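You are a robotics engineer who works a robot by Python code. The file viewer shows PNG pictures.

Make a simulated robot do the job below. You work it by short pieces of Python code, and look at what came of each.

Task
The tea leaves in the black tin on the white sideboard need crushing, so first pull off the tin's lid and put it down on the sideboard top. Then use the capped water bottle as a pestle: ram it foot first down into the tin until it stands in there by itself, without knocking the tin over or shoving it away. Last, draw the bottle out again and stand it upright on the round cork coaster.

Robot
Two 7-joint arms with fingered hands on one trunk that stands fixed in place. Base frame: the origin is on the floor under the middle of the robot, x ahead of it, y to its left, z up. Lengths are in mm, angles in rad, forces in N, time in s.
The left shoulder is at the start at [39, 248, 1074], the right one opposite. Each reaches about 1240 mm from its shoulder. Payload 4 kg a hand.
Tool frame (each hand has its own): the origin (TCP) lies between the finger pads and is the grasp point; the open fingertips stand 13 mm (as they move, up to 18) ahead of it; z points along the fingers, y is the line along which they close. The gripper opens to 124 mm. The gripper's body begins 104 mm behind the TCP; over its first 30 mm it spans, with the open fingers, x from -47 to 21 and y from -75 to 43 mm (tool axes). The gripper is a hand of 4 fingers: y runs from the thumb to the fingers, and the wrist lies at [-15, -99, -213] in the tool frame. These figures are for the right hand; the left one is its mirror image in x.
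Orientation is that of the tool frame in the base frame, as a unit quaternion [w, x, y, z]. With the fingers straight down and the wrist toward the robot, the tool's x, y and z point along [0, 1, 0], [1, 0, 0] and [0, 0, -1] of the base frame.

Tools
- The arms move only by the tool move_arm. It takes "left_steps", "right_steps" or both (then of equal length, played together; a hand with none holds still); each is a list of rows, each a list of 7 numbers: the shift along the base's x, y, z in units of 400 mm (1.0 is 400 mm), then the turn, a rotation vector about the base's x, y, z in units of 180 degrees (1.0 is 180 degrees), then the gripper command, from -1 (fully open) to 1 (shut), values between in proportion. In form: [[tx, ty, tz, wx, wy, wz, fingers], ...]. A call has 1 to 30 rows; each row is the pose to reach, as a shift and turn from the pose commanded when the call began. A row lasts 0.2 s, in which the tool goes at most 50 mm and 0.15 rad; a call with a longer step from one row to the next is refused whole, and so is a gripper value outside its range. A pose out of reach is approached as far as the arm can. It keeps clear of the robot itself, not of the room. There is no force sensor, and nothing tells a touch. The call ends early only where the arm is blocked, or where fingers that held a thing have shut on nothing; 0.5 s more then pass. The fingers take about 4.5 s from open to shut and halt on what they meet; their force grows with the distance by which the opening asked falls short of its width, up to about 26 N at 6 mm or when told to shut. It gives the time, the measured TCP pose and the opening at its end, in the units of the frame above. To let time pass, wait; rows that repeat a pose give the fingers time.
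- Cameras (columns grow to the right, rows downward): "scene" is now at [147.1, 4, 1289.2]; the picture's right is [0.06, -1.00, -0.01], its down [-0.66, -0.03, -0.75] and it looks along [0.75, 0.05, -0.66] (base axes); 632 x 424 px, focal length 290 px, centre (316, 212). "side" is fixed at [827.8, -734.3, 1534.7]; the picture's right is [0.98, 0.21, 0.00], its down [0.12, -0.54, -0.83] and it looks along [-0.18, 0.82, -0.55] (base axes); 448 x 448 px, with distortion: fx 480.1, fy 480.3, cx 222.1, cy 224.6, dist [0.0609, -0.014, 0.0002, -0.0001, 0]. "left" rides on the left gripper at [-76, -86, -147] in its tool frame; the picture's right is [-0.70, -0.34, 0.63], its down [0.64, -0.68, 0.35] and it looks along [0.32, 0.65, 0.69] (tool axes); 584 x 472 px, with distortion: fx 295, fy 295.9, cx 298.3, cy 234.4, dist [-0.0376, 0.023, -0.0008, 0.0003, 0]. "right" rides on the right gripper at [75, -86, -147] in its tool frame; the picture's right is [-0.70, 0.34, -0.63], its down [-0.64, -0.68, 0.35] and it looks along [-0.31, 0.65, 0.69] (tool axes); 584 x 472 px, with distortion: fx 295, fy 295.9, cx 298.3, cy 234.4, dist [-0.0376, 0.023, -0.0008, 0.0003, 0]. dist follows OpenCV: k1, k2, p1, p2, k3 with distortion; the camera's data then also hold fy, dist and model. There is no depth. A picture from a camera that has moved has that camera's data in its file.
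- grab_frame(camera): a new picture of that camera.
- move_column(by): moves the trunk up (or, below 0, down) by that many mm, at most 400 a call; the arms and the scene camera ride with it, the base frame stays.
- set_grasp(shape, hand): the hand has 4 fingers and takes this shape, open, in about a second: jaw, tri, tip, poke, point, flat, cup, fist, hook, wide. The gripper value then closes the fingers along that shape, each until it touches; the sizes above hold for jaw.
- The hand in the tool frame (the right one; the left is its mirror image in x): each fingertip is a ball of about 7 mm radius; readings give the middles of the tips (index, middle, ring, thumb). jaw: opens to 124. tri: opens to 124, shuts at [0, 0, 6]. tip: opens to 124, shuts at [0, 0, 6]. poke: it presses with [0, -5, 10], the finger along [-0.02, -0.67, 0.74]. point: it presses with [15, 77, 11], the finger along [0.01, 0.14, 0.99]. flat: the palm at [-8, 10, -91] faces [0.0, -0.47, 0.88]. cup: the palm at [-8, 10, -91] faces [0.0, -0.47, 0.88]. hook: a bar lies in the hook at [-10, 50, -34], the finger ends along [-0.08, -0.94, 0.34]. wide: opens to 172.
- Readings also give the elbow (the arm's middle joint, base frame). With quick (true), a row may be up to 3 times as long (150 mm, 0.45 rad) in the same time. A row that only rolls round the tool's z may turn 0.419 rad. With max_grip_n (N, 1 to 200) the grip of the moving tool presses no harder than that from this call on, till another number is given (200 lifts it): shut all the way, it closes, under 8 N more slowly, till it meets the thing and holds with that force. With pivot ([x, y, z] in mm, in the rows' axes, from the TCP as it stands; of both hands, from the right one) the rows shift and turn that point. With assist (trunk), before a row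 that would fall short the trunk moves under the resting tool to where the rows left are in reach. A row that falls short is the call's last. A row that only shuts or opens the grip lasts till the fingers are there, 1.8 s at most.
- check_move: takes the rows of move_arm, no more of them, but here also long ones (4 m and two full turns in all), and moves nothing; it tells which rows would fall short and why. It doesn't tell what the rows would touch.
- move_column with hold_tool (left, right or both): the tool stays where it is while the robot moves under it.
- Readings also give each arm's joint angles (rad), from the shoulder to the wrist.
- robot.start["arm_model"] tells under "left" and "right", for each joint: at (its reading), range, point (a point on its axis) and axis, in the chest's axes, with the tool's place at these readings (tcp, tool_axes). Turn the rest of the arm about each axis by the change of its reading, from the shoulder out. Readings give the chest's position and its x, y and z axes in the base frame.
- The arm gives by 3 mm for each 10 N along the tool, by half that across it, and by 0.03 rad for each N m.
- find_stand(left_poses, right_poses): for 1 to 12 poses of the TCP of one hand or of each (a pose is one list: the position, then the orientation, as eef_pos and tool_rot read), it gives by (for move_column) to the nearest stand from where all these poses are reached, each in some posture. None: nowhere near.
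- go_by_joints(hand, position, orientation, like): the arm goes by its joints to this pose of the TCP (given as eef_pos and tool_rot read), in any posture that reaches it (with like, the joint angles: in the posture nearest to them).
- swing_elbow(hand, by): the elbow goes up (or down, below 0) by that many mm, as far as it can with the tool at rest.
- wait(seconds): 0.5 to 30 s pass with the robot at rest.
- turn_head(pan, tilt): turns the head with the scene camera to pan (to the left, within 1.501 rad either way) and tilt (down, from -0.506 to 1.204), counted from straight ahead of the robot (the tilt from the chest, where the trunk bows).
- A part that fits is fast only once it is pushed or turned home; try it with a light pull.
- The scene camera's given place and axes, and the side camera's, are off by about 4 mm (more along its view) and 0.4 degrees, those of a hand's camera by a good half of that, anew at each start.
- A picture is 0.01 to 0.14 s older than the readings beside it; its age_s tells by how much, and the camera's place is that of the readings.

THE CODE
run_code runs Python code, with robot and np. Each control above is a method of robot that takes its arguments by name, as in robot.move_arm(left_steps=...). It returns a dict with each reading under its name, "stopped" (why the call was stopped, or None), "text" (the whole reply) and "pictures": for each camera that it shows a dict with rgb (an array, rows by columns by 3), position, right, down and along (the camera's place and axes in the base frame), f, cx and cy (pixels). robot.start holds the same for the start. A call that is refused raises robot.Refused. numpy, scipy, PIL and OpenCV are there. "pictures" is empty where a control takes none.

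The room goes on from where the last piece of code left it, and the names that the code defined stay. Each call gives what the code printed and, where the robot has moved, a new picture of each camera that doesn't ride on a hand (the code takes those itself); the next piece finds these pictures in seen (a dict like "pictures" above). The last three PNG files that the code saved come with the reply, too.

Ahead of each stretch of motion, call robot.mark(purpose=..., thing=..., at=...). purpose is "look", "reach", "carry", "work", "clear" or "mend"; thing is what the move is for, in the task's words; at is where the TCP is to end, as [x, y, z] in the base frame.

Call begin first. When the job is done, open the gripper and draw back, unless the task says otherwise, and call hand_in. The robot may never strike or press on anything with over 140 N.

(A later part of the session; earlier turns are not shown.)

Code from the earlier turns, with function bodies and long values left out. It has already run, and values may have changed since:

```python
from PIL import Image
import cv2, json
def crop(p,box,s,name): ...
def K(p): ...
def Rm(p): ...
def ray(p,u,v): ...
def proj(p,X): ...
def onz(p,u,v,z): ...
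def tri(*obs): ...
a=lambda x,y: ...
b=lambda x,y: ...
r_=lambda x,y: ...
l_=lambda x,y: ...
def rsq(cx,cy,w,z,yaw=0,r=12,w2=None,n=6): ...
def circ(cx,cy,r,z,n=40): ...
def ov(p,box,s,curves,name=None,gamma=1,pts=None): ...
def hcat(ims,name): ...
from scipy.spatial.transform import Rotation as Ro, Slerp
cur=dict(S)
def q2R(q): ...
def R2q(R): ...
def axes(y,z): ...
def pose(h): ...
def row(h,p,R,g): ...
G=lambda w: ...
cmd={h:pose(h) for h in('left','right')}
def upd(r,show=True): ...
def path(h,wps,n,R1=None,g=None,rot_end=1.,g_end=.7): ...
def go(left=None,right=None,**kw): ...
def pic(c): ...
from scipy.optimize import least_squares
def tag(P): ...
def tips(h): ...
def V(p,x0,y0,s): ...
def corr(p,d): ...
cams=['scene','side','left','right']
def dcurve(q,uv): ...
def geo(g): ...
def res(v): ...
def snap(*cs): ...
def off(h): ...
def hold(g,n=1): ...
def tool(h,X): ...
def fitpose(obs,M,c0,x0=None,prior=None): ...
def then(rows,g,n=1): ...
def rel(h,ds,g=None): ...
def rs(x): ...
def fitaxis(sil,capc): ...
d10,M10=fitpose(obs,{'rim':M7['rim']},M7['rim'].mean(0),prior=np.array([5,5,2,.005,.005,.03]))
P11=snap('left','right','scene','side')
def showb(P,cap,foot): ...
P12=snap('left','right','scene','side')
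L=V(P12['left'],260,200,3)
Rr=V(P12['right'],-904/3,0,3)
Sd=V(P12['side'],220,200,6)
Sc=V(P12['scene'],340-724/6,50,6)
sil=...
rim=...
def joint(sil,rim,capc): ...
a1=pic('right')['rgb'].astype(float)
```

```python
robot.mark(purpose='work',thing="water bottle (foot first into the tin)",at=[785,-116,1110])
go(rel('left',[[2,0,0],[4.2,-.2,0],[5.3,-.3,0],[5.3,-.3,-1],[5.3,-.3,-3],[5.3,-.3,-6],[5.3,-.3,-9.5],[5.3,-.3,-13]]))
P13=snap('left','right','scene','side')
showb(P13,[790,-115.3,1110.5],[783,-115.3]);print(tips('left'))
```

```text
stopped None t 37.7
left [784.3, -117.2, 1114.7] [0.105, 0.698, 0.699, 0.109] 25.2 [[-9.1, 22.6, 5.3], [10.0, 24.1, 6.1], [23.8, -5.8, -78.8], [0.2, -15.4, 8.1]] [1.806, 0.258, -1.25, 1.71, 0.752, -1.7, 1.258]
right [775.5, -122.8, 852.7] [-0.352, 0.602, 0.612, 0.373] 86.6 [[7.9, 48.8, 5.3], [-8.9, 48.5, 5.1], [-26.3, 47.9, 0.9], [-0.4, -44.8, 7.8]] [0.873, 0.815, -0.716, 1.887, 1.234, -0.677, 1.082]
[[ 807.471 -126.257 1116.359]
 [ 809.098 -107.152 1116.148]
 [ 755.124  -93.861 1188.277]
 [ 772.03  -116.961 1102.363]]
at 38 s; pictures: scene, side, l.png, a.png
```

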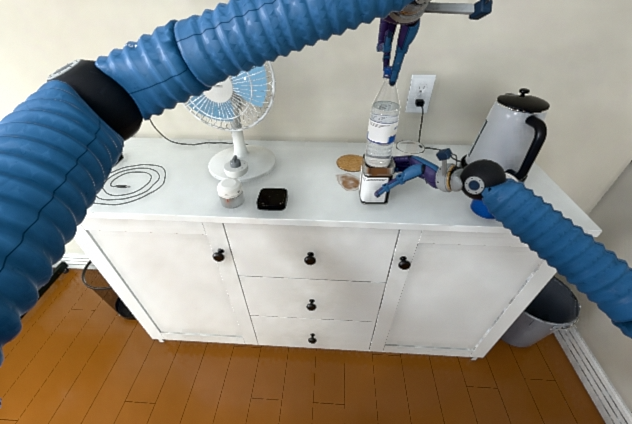

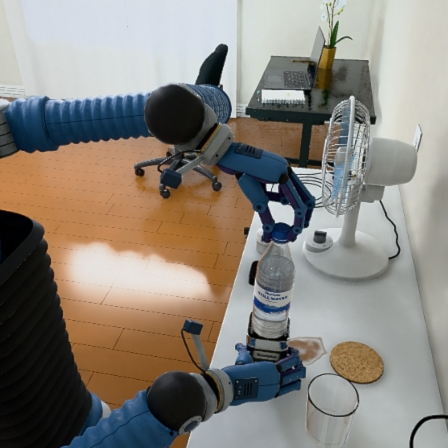

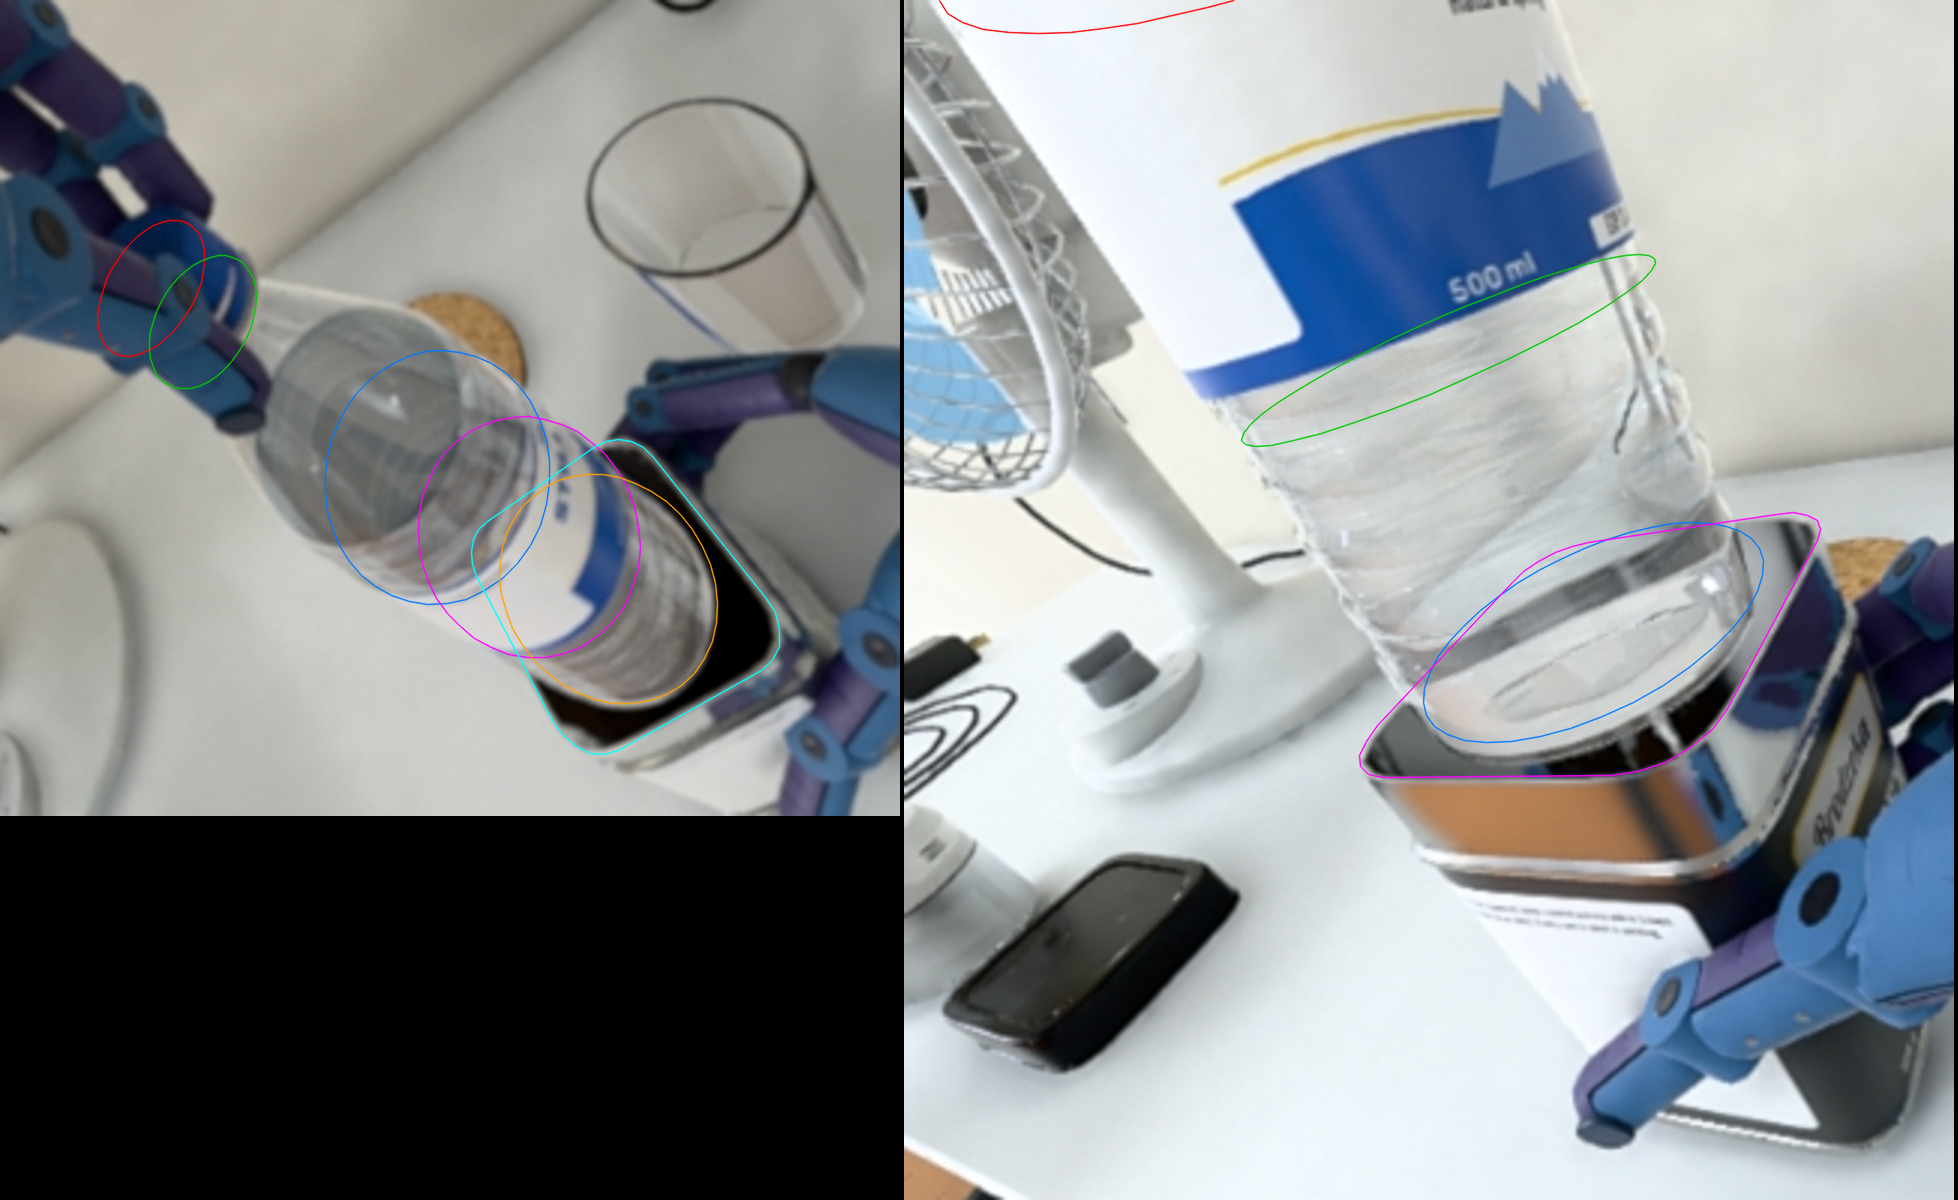

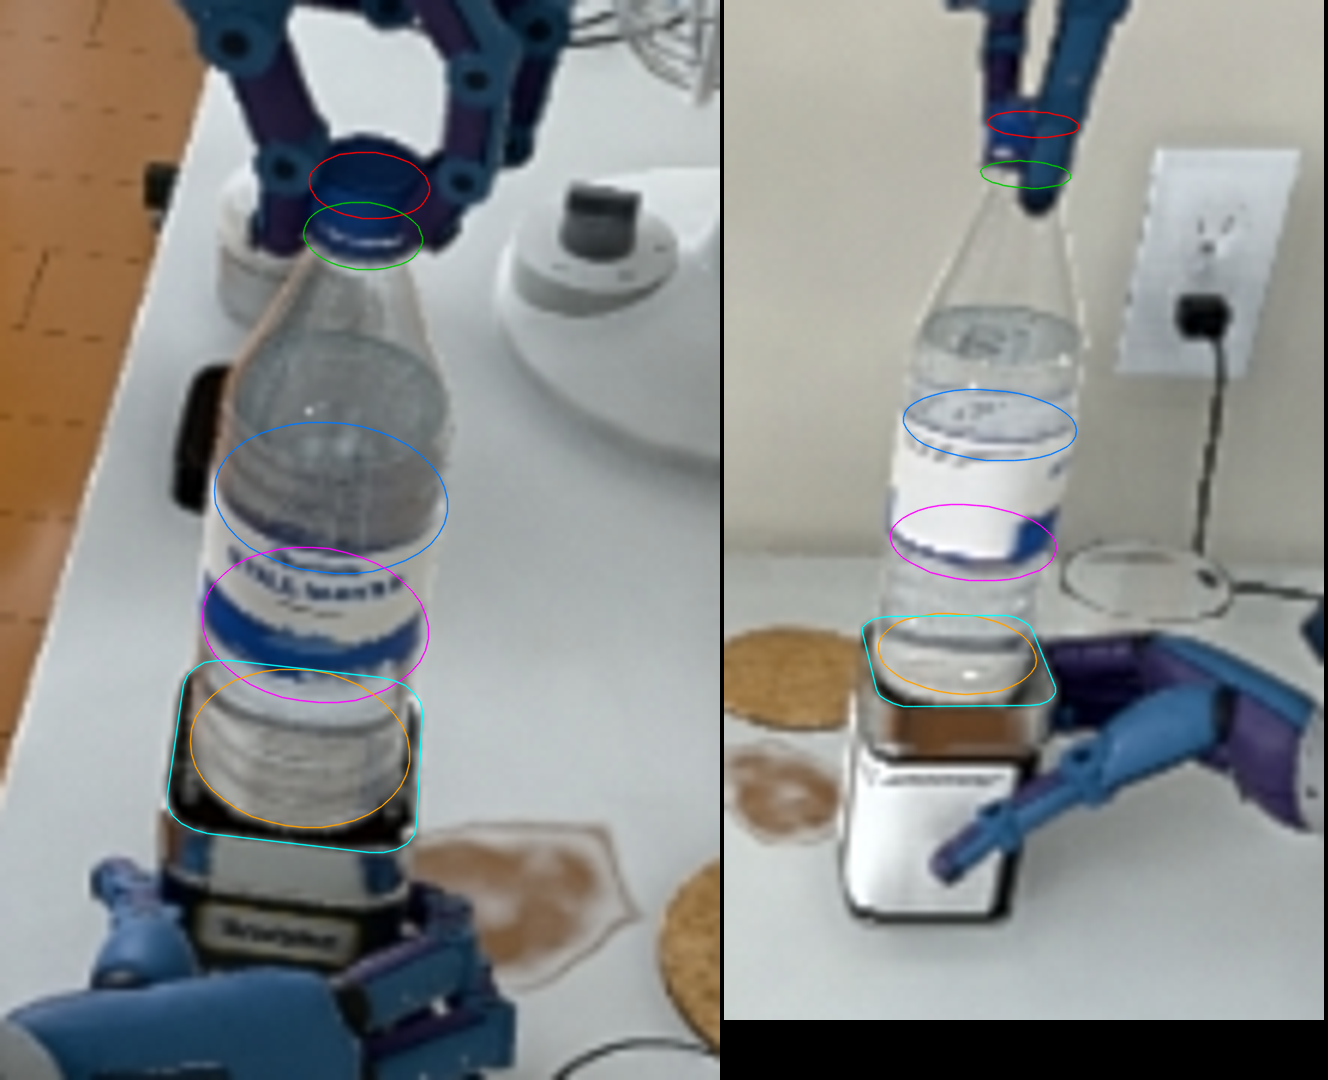

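```python
def rect(p,z,cx=782,cy=-115.5,h=50,s=7,gamma=.7):
    u=(np.arange(2*h*s)+.5)/s-h
    Y,X=np.meshgrid(cy-u,cx-u)
    q=proj(p,np.c_[X.ravel(),Y.ravel(),np.full(X.size,z)]).reshape(*X.shape,2).astype(np.float32)
    im=cv2.remap(p['rgb'],q[...,0],q[...,1],cv2.INTER_CUBIC);im=(255*(im/255.)**gamma).astype(np.uint8)
    for k in range(-40,41,10):
        for m in range(-40,41,10): cv2.circle(im,(int((h+k)*s),int((h+m)*s)),1 if(k or m) else 3,(255,0,0),-1)
    return im
def avg(P,n=4):
    for c,p in P.items(): p['rgb']=np.mean([pic(c)['rgb'].astype(float) for _ in range(n)],0).astype(np.uint8)
    return P
P13=avg(snap('left','right','scene','side'))
Image.fromarray(np.vstack([np.hstack([rect(P13['left'],914),rect(P13['right'],914)]),np.hstack([rect(P13['side'],914),rect(P13['scene'],914)])])).save('a.png')
ov(P13['right'],(130,140,330,310),7,[],'r.png')
```

```text
at 38 s; pictures: a.png, r.png
```

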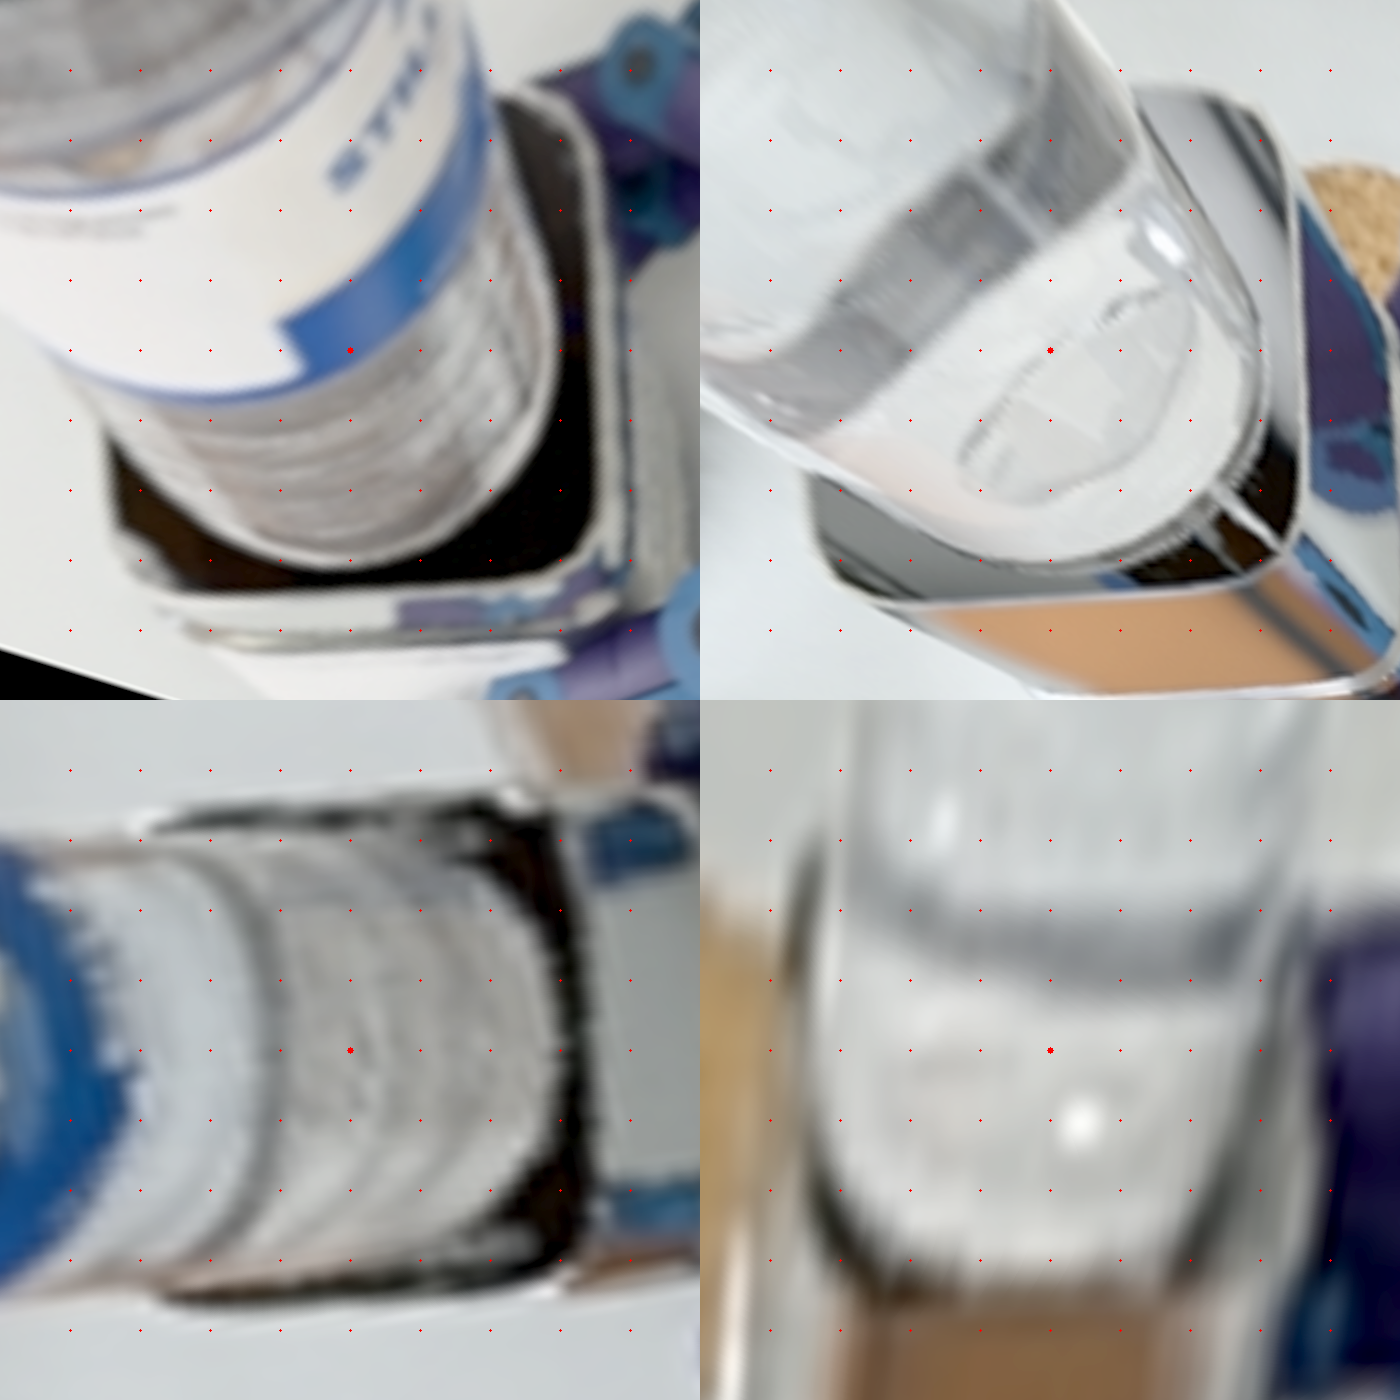

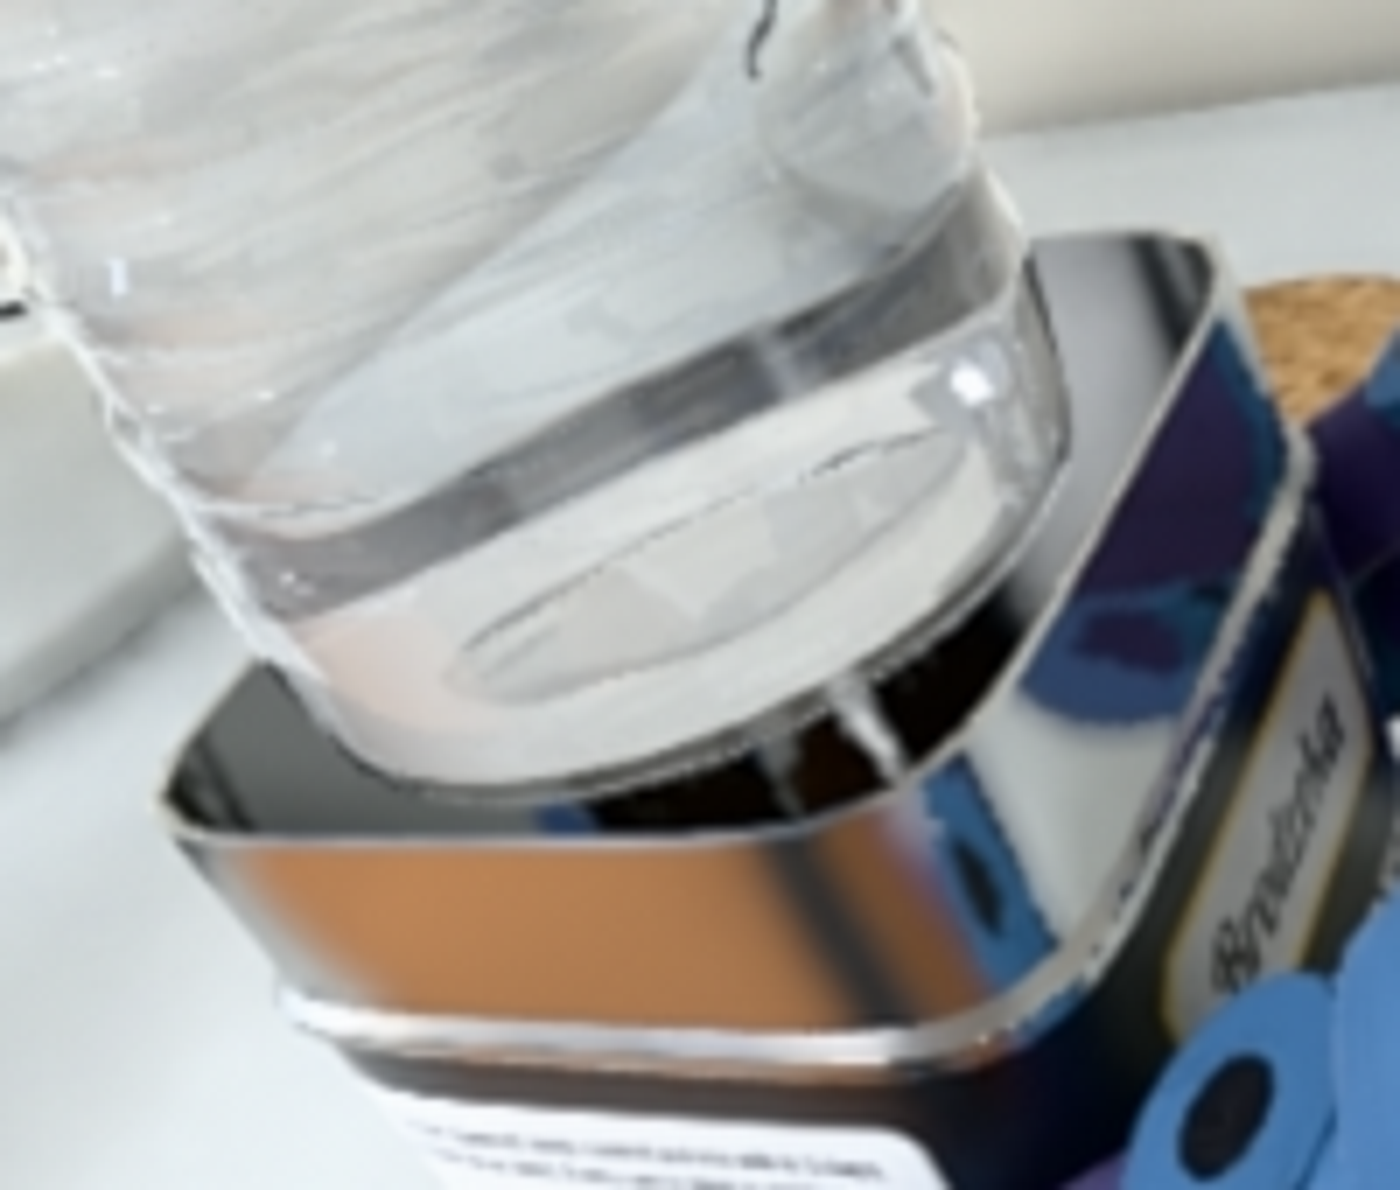

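```python
robot.mark(purpose='mend',thing="water bottle (centre its foot in the mouth)",at=[785,-119,1107])
go(rel('left',[[0,-.5,4],[.3,-1.6,7],[.5,-2.4,7.5],[.5,-2.4,6],[.5,-2.4,4],[.5,-2.4,2],[.5,-2.4,0],[.5,-2.4,-2]]))
P14=avg(snap('left','right','scene','side'),3)
def rect4(P,z=914): Image.fromarray(np.vstack([np.hstack([rect(P['left'],z),rect(P['right'],z)]),np.hstack([rect(P['side'],z),rect(P['scene'],z)])])).save('a.png')
rect4(P14)
hcat([ov(P13['right'],(60,60,340,330),3,[]),ov(P14['right'],(60,60,340,330),3,[])],'r.png');print(cmd['left'][0])
```

```text
stopped None t 39.5
left [783.6, -119.4, 1107.5] [0.105, 0.698, 0.7, 0.108] 26.1 [[-8.6, 22.1, 4.7], [8.9, 23.6, 6.2], [23.8, -5.8, -78.8], [1.6, -16.9, 7.8]] [1.798, 0.257, -1.251, 1.716, 0.747, -1.702, 1.262]
right [775.9, -123.2, 852.6] [-0.353, 0.602, 0.612, 0.372] 86.6 [[7.9, 48.8, 5.3], [-8.9, 48.5, 5.1], [-26.3, 47.9, 0.9], [0.4, -43.5, 7.3]] [0.874, 0.815, -0.714, 1.888, 1.236, -0.681, 1.084]
[ 786.3 -119.7 1106. ]
at 40 s; pictures: scene, side, a.png, r.png
```

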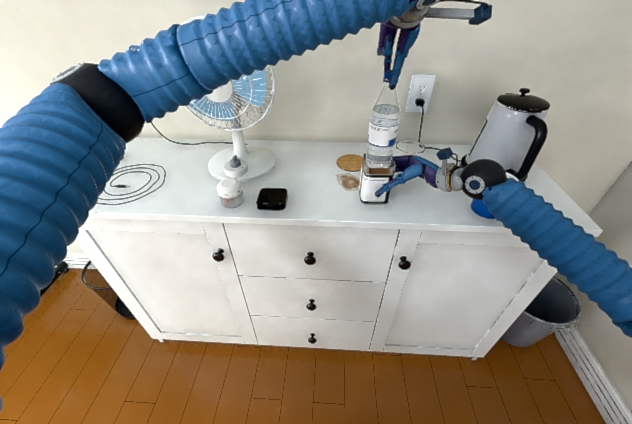

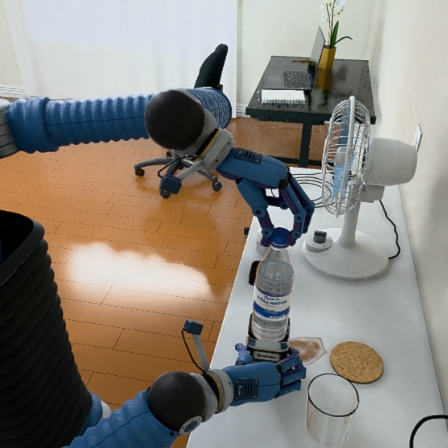

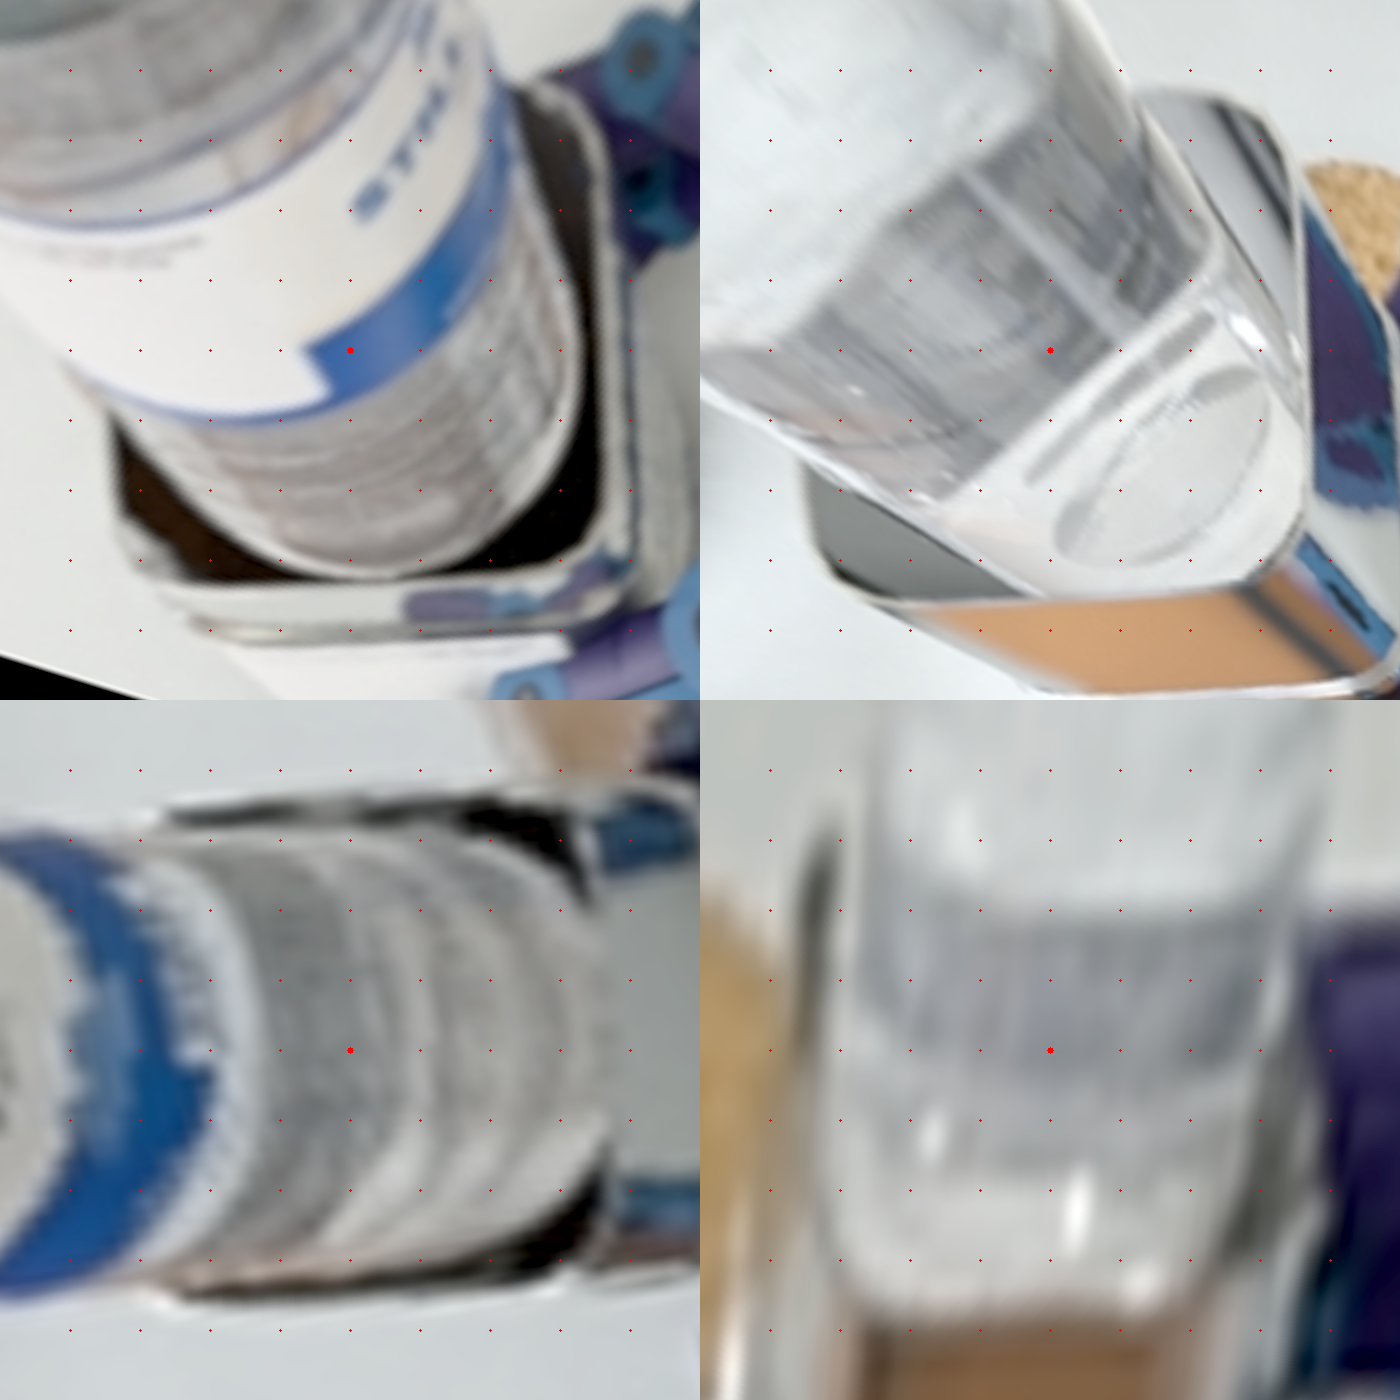

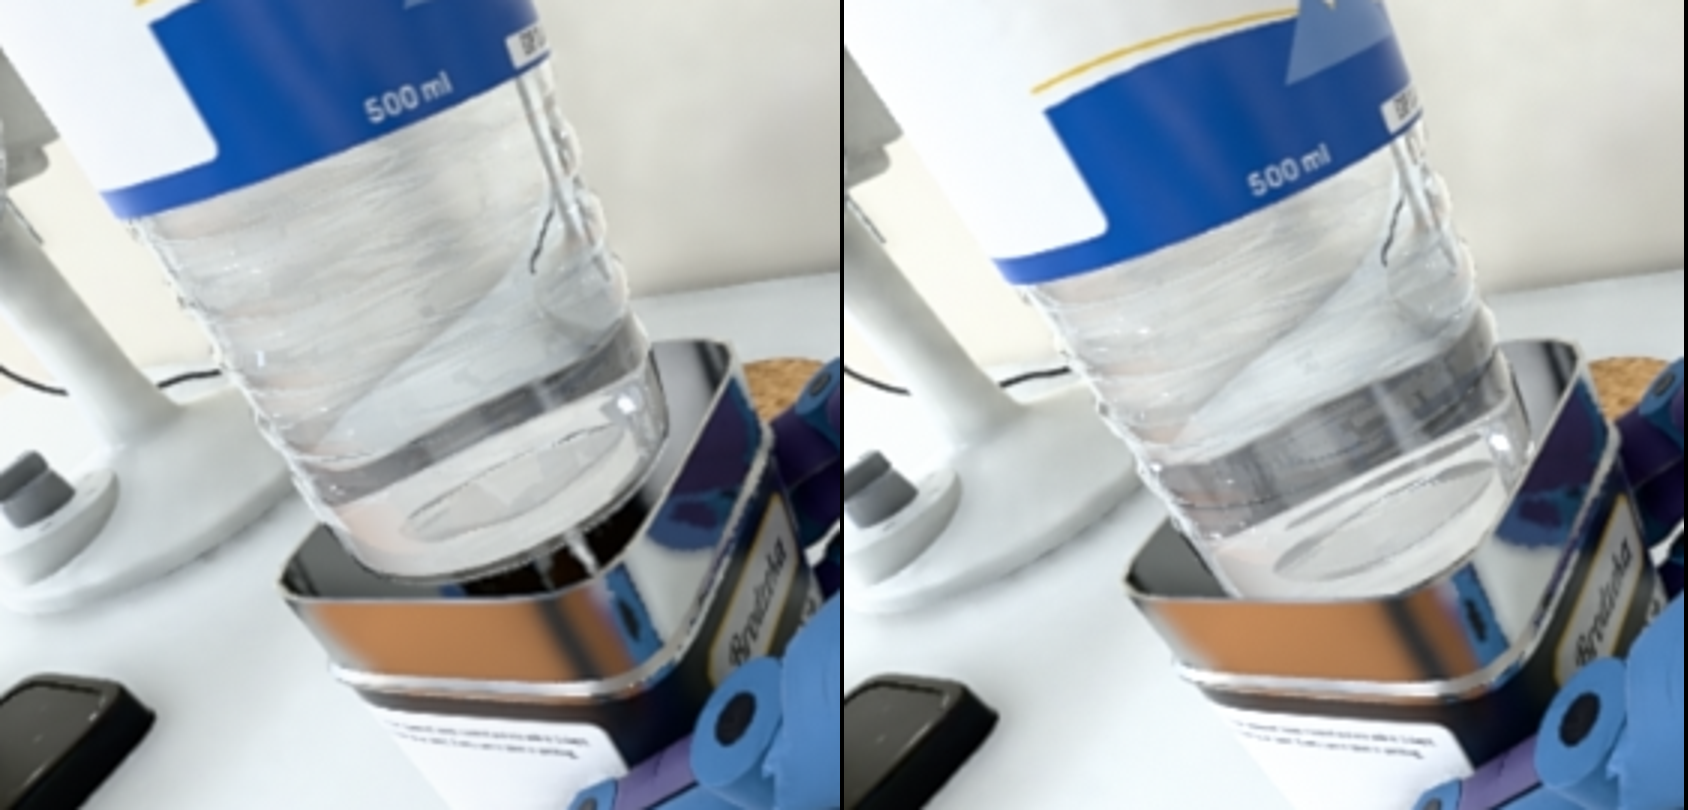

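```python
robot.mark(purpose='work',thing="water bottle (ram it down into the tin)",at=[778,-117,1017])
p0=cmd['left'][0];dR=Ro.from_rotvec(np.radians([-.4,-1.2,0]))
go(path('left',[p0+[-2,.6,-10],p0+[-5.5,1.8,-35],p0+[-6.8,2.2,-60],p0+[-6.8,2.2,-90]],9,dR*cmd['left'][1],rot_end=.5))
P15=avg(snap('left','right','scene','side'),2)
showb(P15,[782.5,-115.4,cur['left_eef_pos'][2]+.5],[782.5,-115.4]);print(cmd['left'][0])
```

```text
stopped None t 41.7
left [777.7, -117.2, 1020.3] [0.116, 0.696, 0.699, 0.116] 26.1 [[-8.6, 22.1, 4.7], [8.9, 23.6, 6.2], [23.8, -5.8, -78.8], [1.6, -16.9, 7.8]] [1.702, 0.291, -1.326, 1.803, 0.635, -1.66, 1.347]
right [775.6, -123.1, 852.5] [-0.353, 0.602, 0.612, 0.372] 86.6 [[7.9, 48.8, 5.3], [-8.9, 48.5, 5.1], [-26.3, 47.9, 0.9], [0.1, -45.4, 7.4]] [0.871, 0.815, -0.716, 1.885, 1.236, -0.675, 1.08]
[ 779.5 -117.5 1016. ]
at 49 s; pictures: scene, side, l.png, a.png
```

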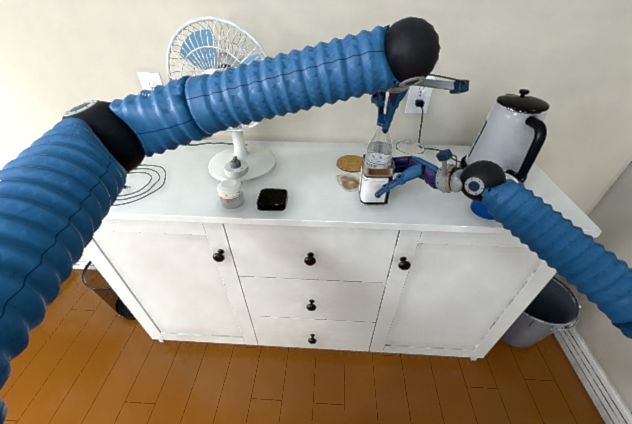

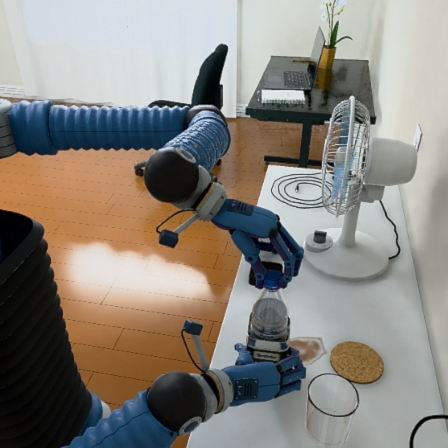

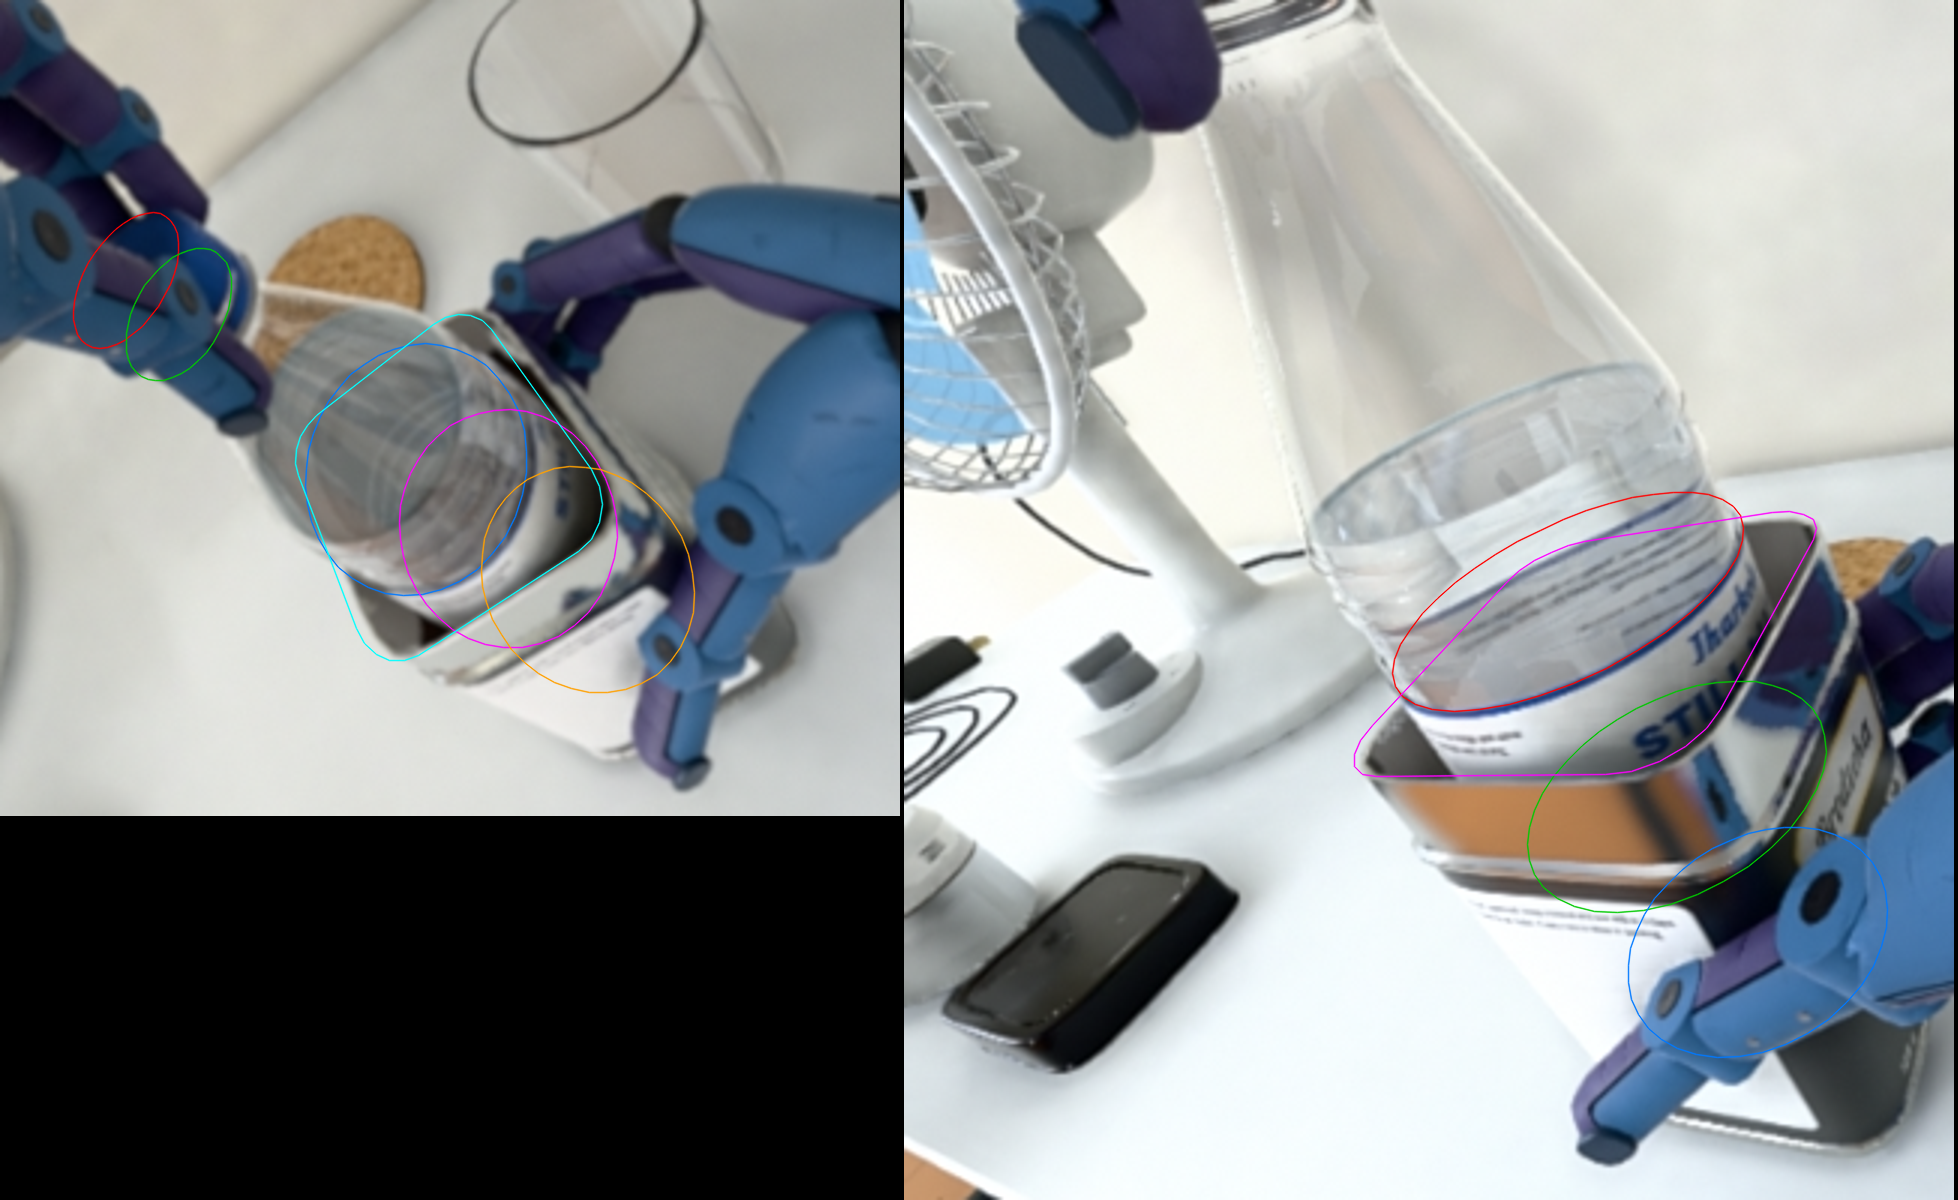

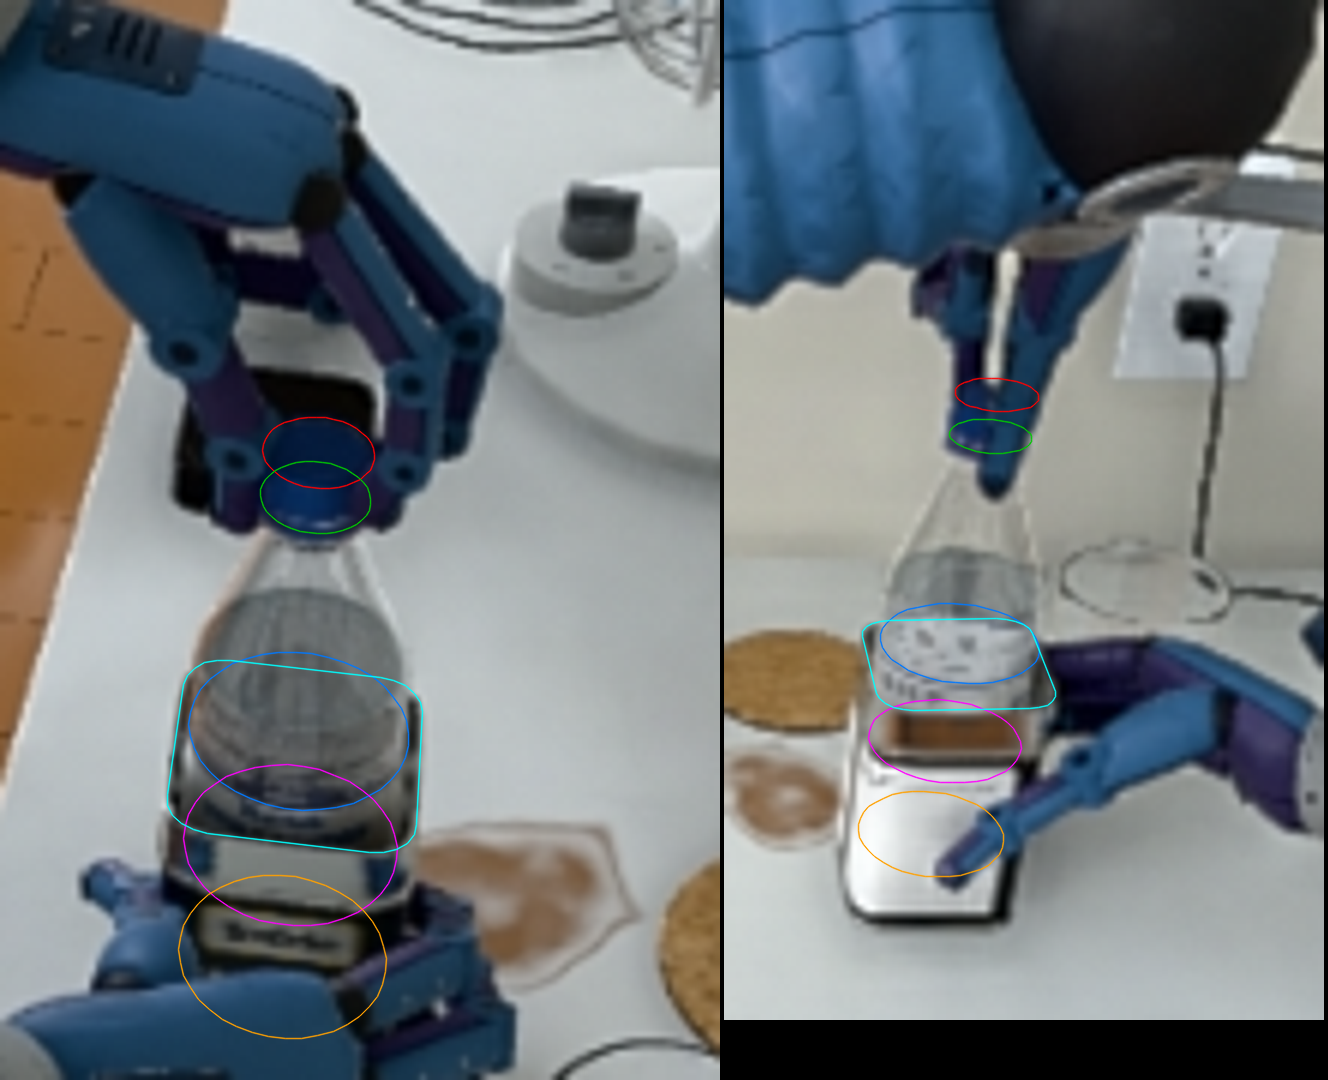

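```python
robot.mark(purpose='work',thing="water bottle (ram it home in the tin)",at=[778,-117,1007])
go(rel('left',[[0,0,-6],[0,0,-11],[0,0,-14]]))
P16=snap('left','right','scene','side')
showb(P16,[782.5,-115.4,1010],[782.5,-115.4]);print(cmd['left'][0])
```

```text
stopped None t 51.3
left [776.4, -117.9, 1012.4] [0.118, 0.696, 0.699, 0.116] 28.8 [[-9.3, 23.3, 5.2], [9.5, 27.3, 6.2], [23.8, -5.8, -78.8], [1.4, -13.8, 8.0]] [1.689, 0.293, -1.33, 1.81, 0.62, -1.655, 1.353]
right [775.4, -122.9, 852.4] [-0.353, 0.601, 0.613, 0.372] 86.4 [[8.9, 49.2, 4.7], [-8.0, 48.7, 5.1], [-26.2, 48.5, -0.2], [-1.9, -43.7, 6.9]] [0.871, 0.813, -0.716, 1.883, 1.239, -0.675, 1.075]
[ 779.5 -117.5 1002. ]
at 54 s; pictures: scene, side, l.png, a.png
```

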